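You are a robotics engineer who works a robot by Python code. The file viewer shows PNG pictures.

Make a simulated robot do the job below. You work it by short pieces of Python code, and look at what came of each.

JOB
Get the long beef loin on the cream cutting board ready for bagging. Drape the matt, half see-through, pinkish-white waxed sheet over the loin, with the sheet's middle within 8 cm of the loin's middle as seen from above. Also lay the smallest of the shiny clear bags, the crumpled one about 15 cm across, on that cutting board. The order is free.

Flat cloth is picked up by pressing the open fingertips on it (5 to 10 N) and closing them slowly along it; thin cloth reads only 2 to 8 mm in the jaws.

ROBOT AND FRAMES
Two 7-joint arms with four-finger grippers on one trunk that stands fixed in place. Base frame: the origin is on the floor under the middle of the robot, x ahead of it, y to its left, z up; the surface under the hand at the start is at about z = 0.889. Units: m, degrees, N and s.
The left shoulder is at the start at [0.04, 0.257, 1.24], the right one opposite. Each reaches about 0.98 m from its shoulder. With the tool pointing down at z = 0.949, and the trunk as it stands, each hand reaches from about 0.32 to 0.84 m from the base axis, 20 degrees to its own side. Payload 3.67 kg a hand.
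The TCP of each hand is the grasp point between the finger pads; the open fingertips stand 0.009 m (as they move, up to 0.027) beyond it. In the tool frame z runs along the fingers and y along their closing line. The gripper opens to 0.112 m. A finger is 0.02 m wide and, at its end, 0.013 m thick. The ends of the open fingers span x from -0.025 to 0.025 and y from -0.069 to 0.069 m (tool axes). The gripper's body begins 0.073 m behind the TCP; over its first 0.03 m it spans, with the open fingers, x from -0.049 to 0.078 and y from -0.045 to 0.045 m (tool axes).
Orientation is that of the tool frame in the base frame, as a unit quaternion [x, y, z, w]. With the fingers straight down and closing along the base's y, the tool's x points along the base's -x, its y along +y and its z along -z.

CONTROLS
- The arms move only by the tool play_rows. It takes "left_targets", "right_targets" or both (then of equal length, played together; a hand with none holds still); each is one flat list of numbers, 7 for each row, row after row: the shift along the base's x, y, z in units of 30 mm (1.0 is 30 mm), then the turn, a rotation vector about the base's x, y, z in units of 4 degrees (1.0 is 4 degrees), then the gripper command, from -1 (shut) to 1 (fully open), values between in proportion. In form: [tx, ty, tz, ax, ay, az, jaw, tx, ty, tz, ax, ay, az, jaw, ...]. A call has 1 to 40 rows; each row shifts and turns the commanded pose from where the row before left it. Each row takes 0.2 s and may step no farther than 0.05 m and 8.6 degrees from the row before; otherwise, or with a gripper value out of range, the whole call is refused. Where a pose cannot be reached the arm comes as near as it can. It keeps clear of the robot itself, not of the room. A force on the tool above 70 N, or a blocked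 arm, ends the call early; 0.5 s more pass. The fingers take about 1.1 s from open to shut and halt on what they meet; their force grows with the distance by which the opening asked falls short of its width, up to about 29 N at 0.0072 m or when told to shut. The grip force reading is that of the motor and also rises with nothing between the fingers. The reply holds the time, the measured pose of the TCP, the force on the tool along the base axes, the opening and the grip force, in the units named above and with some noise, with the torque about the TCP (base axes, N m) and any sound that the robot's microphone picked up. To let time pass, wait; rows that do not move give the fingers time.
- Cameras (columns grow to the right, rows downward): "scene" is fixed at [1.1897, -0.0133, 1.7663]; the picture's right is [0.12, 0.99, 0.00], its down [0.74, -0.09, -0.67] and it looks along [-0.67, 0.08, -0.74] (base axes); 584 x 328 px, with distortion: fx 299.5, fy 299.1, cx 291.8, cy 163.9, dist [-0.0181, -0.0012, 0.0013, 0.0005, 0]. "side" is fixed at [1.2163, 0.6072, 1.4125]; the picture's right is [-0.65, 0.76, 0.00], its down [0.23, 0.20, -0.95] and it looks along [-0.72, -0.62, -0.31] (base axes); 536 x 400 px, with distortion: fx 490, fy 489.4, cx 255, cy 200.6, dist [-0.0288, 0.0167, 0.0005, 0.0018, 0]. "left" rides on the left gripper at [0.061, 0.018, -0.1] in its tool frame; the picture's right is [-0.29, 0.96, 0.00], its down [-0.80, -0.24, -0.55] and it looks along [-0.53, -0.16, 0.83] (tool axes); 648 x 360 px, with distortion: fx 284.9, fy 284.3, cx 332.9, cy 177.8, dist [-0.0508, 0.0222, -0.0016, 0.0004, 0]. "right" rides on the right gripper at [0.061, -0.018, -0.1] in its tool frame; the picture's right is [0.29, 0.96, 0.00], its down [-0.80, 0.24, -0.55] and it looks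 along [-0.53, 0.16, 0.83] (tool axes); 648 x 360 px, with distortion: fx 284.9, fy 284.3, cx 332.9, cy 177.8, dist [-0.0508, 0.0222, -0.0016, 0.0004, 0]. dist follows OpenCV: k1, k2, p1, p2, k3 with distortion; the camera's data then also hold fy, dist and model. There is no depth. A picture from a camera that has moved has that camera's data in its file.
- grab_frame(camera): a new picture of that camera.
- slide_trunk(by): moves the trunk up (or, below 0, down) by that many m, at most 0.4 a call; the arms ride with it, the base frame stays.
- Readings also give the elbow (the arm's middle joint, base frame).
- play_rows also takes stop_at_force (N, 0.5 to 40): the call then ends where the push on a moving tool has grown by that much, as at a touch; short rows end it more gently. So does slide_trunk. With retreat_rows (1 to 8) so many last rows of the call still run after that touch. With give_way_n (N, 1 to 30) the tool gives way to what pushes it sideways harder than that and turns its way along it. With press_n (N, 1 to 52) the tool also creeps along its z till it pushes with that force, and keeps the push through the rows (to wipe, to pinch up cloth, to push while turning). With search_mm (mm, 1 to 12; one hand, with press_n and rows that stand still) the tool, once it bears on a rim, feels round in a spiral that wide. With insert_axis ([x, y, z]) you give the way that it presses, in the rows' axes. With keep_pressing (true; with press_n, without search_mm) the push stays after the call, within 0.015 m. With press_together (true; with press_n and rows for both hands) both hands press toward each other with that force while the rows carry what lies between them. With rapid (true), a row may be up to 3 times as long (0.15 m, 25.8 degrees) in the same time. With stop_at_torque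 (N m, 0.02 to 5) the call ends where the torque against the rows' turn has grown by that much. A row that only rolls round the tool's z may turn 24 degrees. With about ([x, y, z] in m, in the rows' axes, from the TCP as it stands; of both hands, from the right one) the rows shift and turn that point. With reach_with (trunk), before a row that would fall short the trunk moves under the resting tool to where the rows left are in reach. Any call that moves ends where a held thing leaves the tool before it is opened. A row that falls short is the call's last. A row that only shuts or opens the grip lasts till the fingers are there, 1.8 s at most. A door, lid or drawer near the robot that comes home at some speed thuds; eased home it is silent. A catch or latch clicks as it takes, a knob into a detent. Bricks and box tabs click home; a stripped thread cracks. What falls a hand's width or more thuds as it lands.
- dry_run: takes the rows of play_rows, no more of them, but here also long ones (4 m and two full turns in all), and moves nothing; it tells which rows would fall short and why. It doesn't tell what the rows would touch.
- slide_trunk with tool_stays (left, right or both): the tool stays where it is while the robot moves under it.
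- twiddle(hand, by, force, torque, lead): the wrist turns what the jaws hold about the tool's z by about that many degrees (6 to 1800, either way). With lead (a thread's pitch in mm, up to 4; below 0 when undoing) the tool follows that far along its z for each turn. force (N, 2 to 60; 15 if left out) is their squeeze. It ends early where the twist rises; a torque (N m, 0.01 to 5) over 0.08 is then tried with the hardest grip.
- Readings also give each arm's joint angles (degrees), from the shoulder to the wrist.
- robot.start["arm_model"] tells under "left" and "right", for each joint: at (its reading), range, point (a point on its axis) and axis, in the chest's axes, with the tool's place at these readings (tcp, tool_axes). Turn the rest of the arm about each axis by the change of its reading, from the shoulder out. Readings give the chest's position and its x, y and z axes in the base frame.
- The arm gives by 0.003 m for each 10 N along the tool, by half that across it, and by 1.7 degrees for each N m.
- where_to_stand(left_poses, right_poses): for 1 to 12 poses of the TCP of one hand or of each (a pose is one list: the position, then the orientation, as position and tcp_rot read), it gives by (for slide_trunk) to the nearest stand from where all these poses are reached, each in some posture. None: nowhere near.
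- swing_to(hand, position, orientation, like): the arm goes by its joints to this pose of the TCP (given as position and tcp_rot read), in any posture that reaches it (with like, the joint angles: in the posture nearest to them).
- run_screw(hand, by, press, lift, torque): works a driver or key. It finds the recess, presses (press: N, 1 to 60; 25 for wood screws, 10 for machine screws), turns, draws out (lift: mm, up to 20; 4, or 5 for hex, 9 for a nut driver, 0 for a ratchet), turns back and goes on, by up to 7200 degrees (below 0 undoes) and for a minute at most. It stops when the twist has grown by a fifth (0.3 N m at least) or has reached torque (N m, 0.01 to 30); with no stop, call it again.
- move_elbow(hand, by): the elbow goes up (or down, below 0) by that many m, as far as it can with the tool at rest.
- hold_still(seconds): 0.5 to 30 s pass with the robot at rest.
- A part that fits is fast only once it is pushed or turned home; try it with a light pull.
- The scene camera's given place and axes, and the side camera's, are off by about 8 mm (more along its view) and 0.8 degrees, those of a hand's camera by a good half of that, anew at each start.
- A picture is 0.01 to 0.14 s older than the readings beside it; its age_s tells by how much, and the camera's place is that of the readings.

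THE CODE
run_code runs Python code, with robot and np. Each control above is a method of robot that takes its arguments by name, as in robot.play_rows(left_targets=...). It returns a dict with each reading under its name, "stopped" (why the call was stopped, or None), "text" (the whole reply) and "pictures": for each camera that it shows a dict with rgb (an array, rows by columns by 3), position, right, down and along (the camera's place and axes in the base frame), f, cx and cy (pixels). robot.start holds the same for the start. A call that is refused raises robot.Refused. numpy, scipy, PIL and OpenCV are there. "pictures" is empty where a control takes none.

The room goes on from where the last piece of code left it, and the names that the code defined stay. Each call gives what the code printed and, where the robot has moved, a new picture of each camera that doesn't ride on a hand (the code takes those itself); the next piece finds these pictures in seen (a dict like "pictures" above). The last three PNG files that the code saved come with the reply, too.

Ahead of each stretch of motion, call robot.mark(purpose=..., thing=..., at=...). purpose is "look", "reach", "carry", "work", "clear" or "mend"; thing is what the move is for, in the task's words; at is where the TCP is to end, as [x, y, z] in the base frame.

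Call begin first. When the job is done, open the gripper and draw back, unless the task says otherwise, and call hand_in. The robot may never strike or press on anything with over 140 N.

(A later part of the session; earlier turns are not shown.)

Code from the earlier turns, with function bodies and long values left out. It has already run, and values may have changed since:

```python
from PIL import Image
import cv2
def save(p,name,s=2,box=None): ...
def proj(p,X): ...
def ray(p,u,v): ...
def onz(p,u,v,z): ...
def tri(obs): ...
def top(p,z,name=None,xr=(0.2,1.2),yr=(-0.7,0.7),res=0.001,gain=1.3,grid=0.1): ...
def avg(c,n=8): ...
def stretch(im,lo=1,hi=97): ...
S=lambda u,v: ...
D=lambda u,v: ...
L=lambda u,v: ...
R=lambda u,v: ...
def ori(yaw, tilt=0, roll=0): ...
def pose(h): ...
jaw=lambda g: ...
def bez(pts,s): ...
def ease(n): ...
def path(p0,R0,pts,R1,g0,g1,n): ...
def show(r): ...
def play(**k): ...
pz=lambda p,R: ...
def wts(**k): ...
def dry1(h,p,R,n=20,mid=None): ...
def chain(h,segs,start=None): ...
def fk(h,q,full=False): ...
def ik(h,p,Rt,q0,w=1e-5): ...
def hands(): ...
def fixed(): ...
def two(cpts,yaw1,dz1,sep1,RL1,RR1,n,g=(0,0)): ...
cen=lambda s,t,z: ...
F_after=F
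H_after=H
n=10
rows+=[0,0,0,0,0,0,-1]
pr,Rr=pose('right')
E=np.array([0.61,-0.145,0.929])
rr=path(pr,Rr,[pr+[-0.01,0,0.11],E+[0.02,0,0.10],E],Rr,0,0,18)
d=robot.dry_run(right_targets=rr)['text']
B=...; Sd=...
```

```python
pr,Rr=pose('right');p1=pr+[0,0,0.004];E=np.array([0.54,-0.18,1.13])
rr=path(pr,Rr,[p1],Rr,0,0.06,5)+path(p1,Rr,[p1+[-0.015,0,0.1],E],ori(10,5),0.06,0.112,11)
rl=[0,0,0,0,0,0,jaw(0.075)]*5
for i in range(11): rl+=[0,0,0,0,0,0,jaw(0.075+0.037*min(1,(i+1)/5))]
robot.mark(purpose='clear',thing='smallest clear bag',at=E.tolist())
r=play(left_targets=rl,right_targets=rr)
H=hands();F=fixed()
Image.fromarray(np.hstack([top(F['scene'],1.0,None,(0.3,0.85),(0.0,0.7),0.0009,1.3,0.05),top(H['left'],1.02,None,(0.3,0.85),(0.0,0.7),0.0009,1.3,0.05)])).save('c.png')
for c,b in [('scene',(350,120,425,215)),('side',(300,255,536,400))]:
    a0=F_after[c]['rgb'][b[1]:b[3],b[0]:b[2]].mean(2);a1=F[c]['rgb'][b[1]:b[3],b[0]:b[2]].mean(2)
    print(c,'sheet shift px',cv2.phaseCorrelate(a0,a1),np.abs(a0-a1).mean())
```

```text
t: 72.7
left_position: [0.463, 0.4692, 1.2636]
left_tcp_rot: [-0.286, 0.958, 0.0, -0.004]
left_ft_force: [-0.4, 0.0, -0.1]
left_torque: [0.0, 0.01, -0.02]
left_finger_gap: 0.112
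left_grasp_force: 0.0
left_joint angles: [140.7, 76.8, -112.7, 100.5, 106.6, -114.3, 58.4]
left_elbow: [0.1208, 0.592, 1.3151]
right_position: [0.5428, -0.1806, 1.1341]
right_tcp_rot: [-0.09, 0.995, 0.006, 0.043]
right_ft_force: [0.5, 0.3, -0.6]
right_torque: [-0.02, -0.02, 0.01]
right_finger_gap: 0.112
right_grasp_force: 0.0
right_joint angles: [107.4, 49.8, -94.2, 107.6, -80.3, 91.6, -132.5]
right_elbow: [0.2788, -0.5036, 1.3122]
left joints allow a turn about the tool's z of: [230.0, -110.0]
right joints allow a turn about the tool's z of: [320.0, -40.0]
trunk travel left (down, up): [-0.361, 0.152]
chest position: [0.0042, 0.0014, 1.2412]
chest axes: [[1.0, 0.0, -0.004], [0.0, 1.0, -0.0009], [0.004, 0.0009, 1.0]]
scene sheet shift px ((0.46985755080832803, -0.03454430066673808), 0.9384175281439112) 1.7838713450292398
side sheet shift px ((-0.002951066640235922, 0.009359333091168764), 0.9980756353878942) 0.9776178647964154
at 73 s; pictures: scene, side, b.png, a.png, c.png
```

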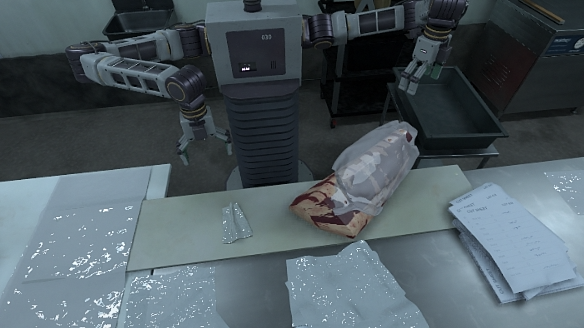

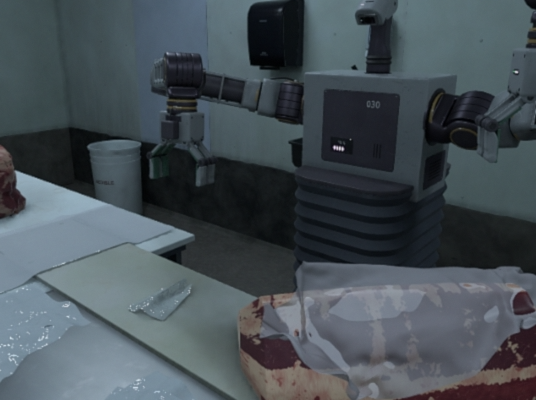

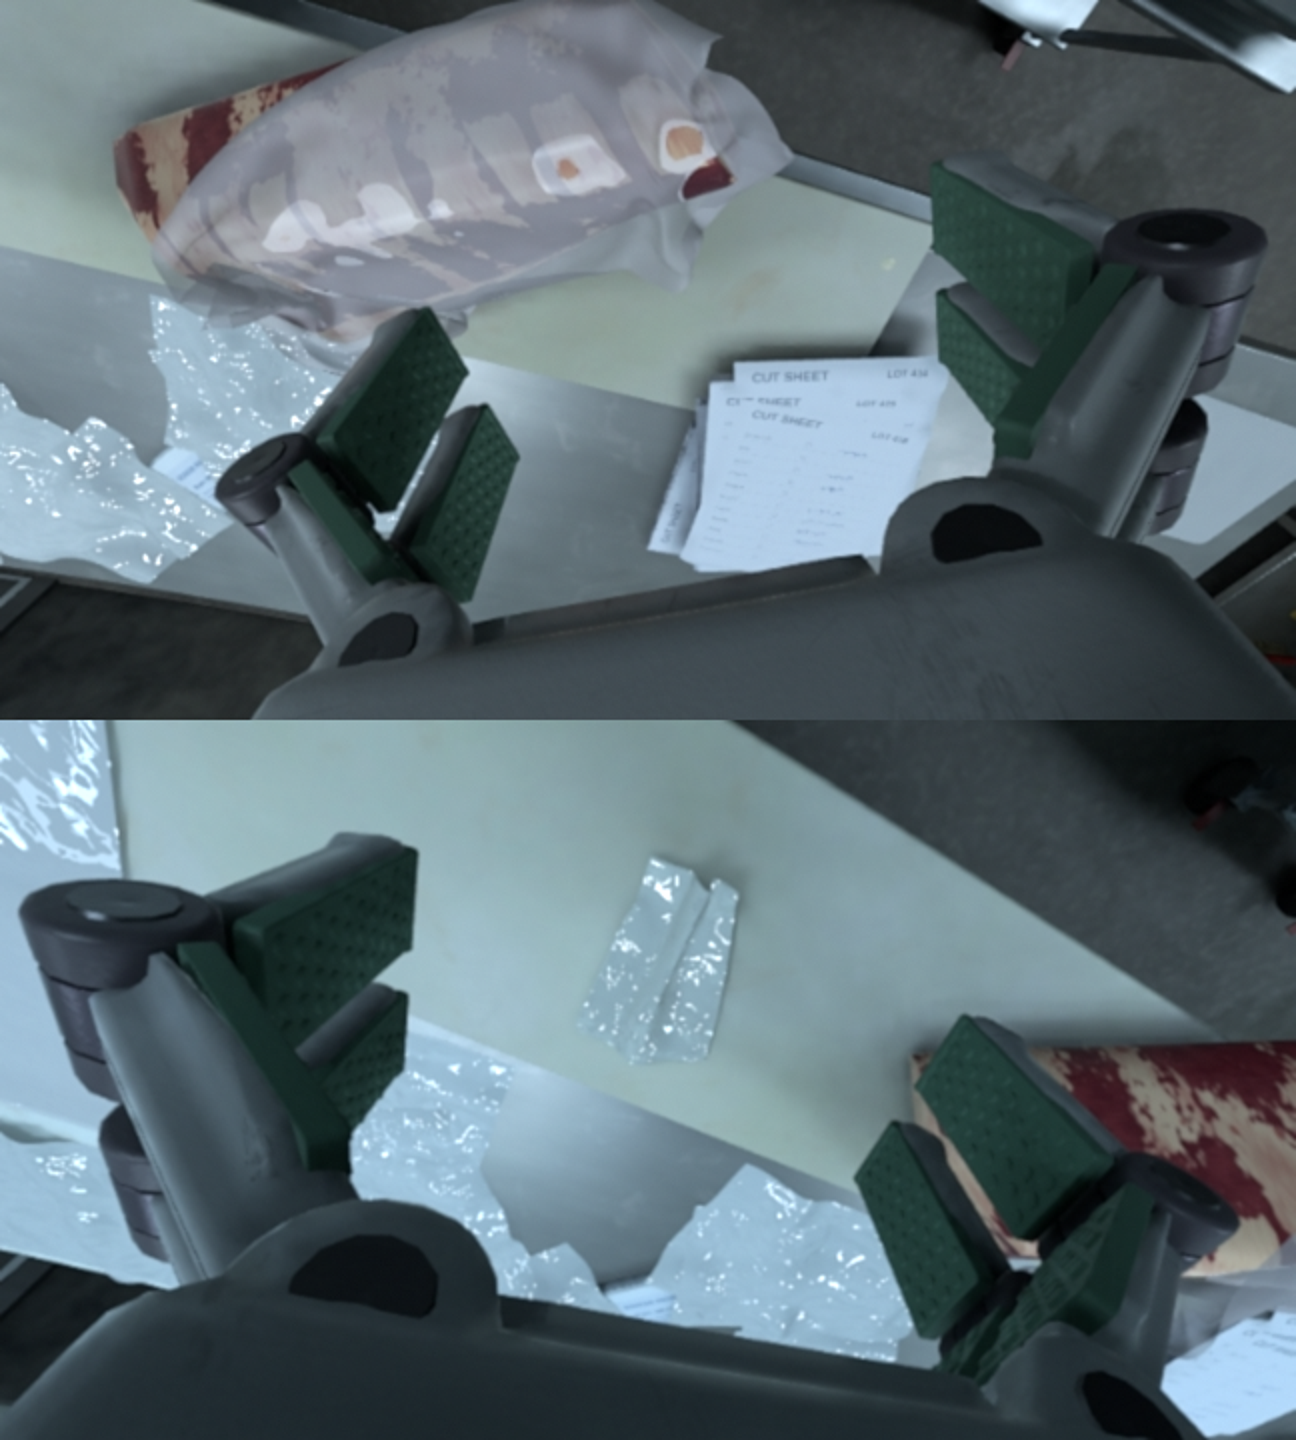

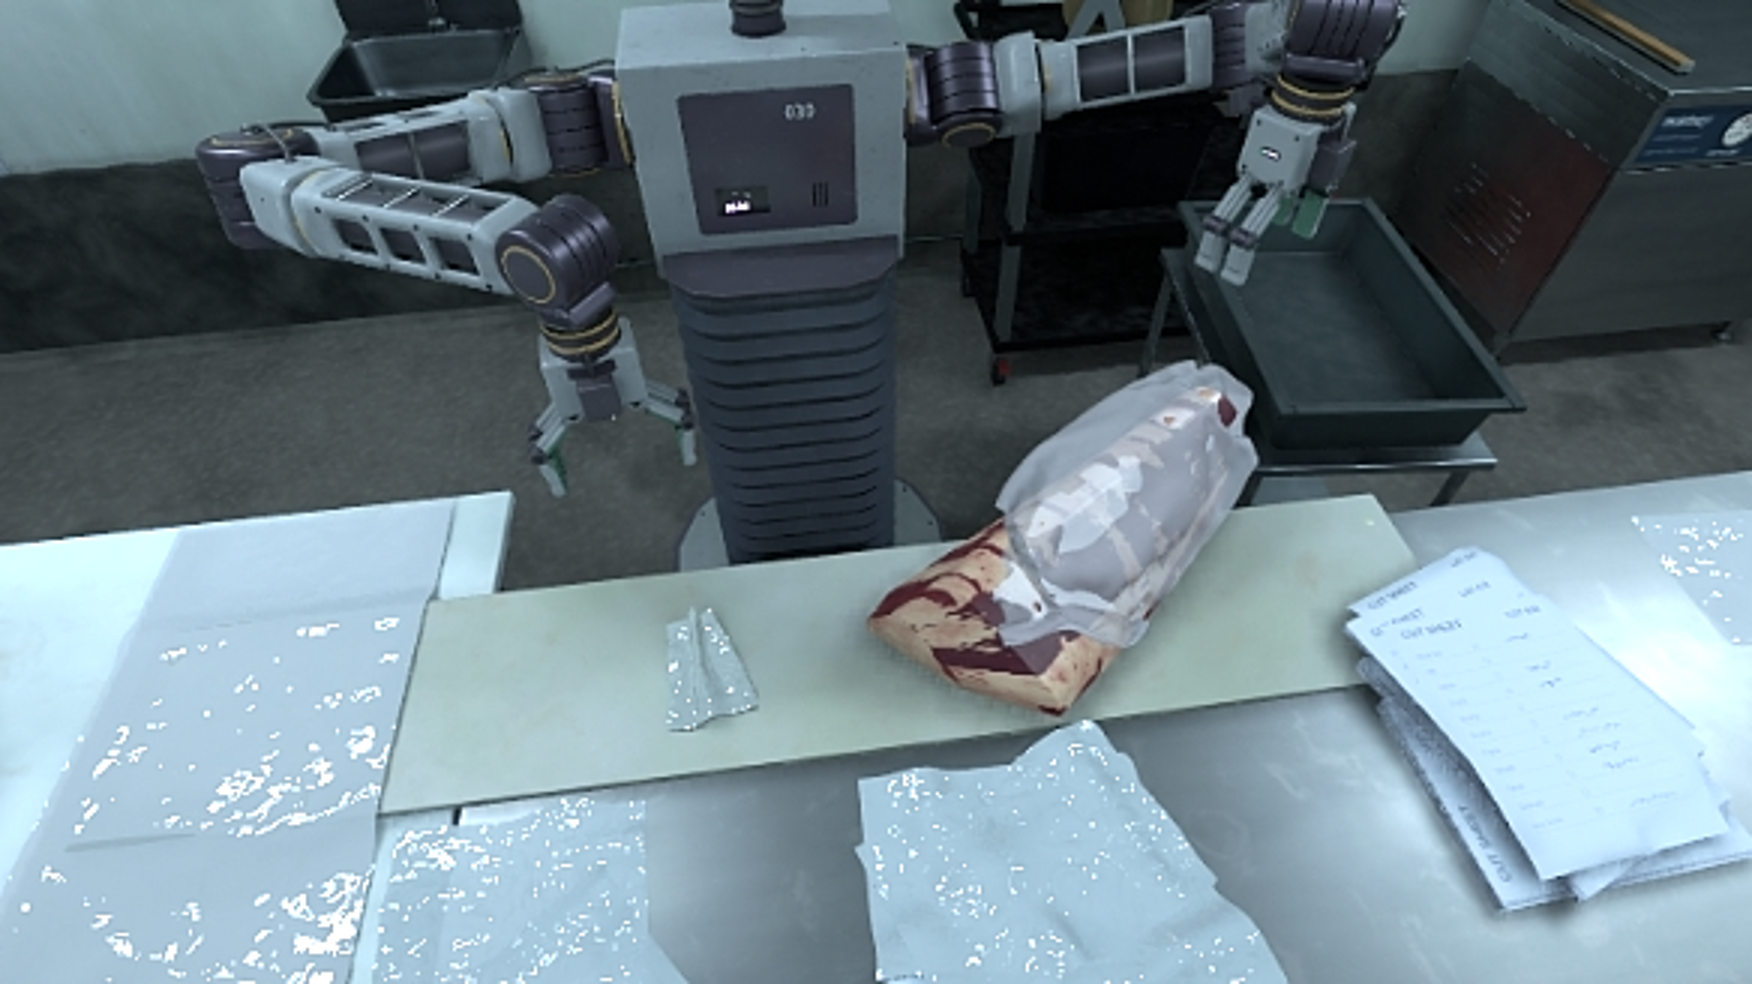

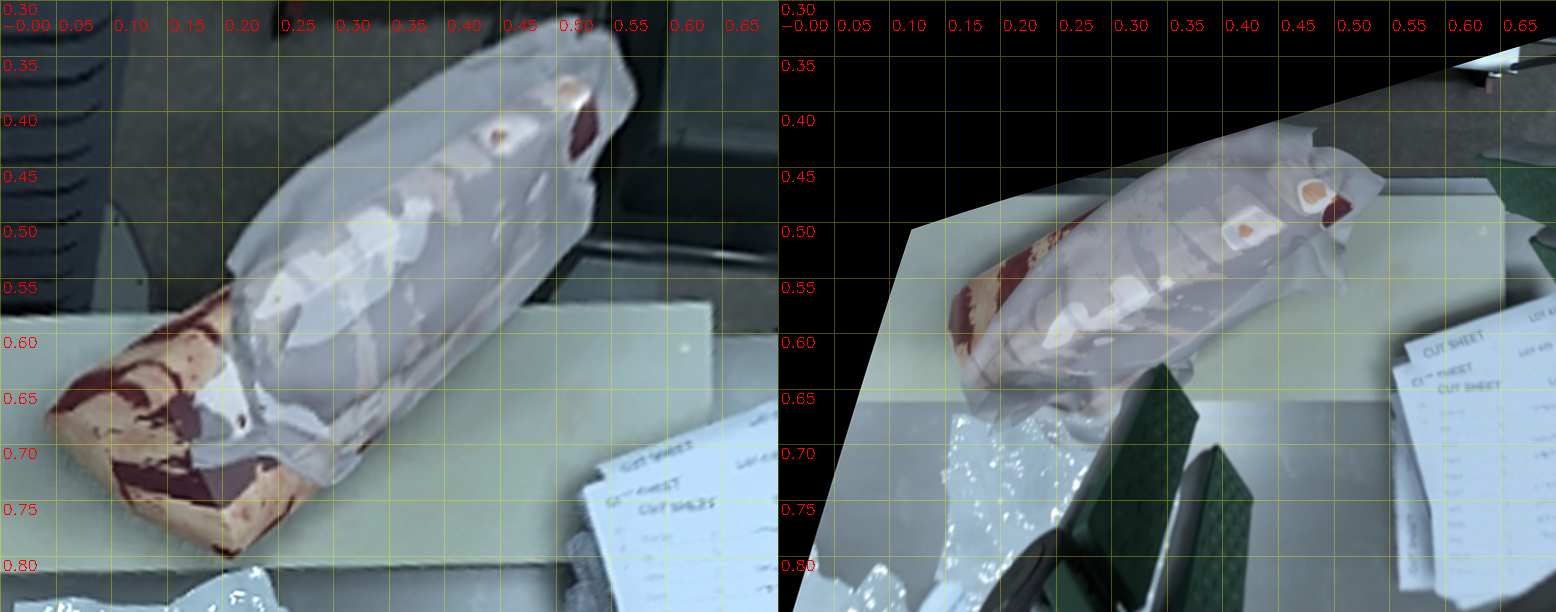

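```python
c=[onz(H_after['left'],u/2,v/2,0.876)[:2] for u,v in [(1155,374),(1050,478),(1200,540),(1295,470),(1295,420)]]
print('far-left bag',np.round(c,3),[round(float(np.linalg.norm(c[i]-c[i+1])),3) for i in range(3)])
out=[(155,250,1.05),(240,130,1.06),(400,35,1.06),(520,0,1.05),(640,0,1.05),(720,38,1.05),(792,157,1.04),(700,225,1.03),(685,290,1.02),(590,272,1.0),(468,320,.97),(350,370,.97),(215,328,.99),(175,300,1.0)]
Q=np.array([onz(H['left'],u/2,v/2,z)[:2] for u,v,z in out],np.float32);m=cv2.moments(Q*1000)
cs=np.array([m['m10'],m['m01']])/m['m00']/1000;print('sheet middle',cs,'offset',np.linalg.norm(cs-[0.555,0.33]))
print('bag',[onz(H['right'],u/2,(v-720)/2,0.892)[:2].round(3) for u,v in [(652,857),(738,888),(708,1060),(577,1025)]])
```

```text
far-left bag [[0.586 1.054]
 [0.751 1.044]
 [0.795 1.322]
 [0.656 1.328]
 [0.594 1.257]] [0.165, 0.281, 0.139]
sheet middle [0.56850449 0.34607647] offset 0.02099581107436862
bag [array([ 0.579, -0.176]), array([ 0.572, -0.122]), array([ 0.693, -0.074]), array([ 0.709, -0.171])]
at 73 s; pictures: none, as the robot has not moved
```

Request:
hand_in()

```text
Handed in.
```

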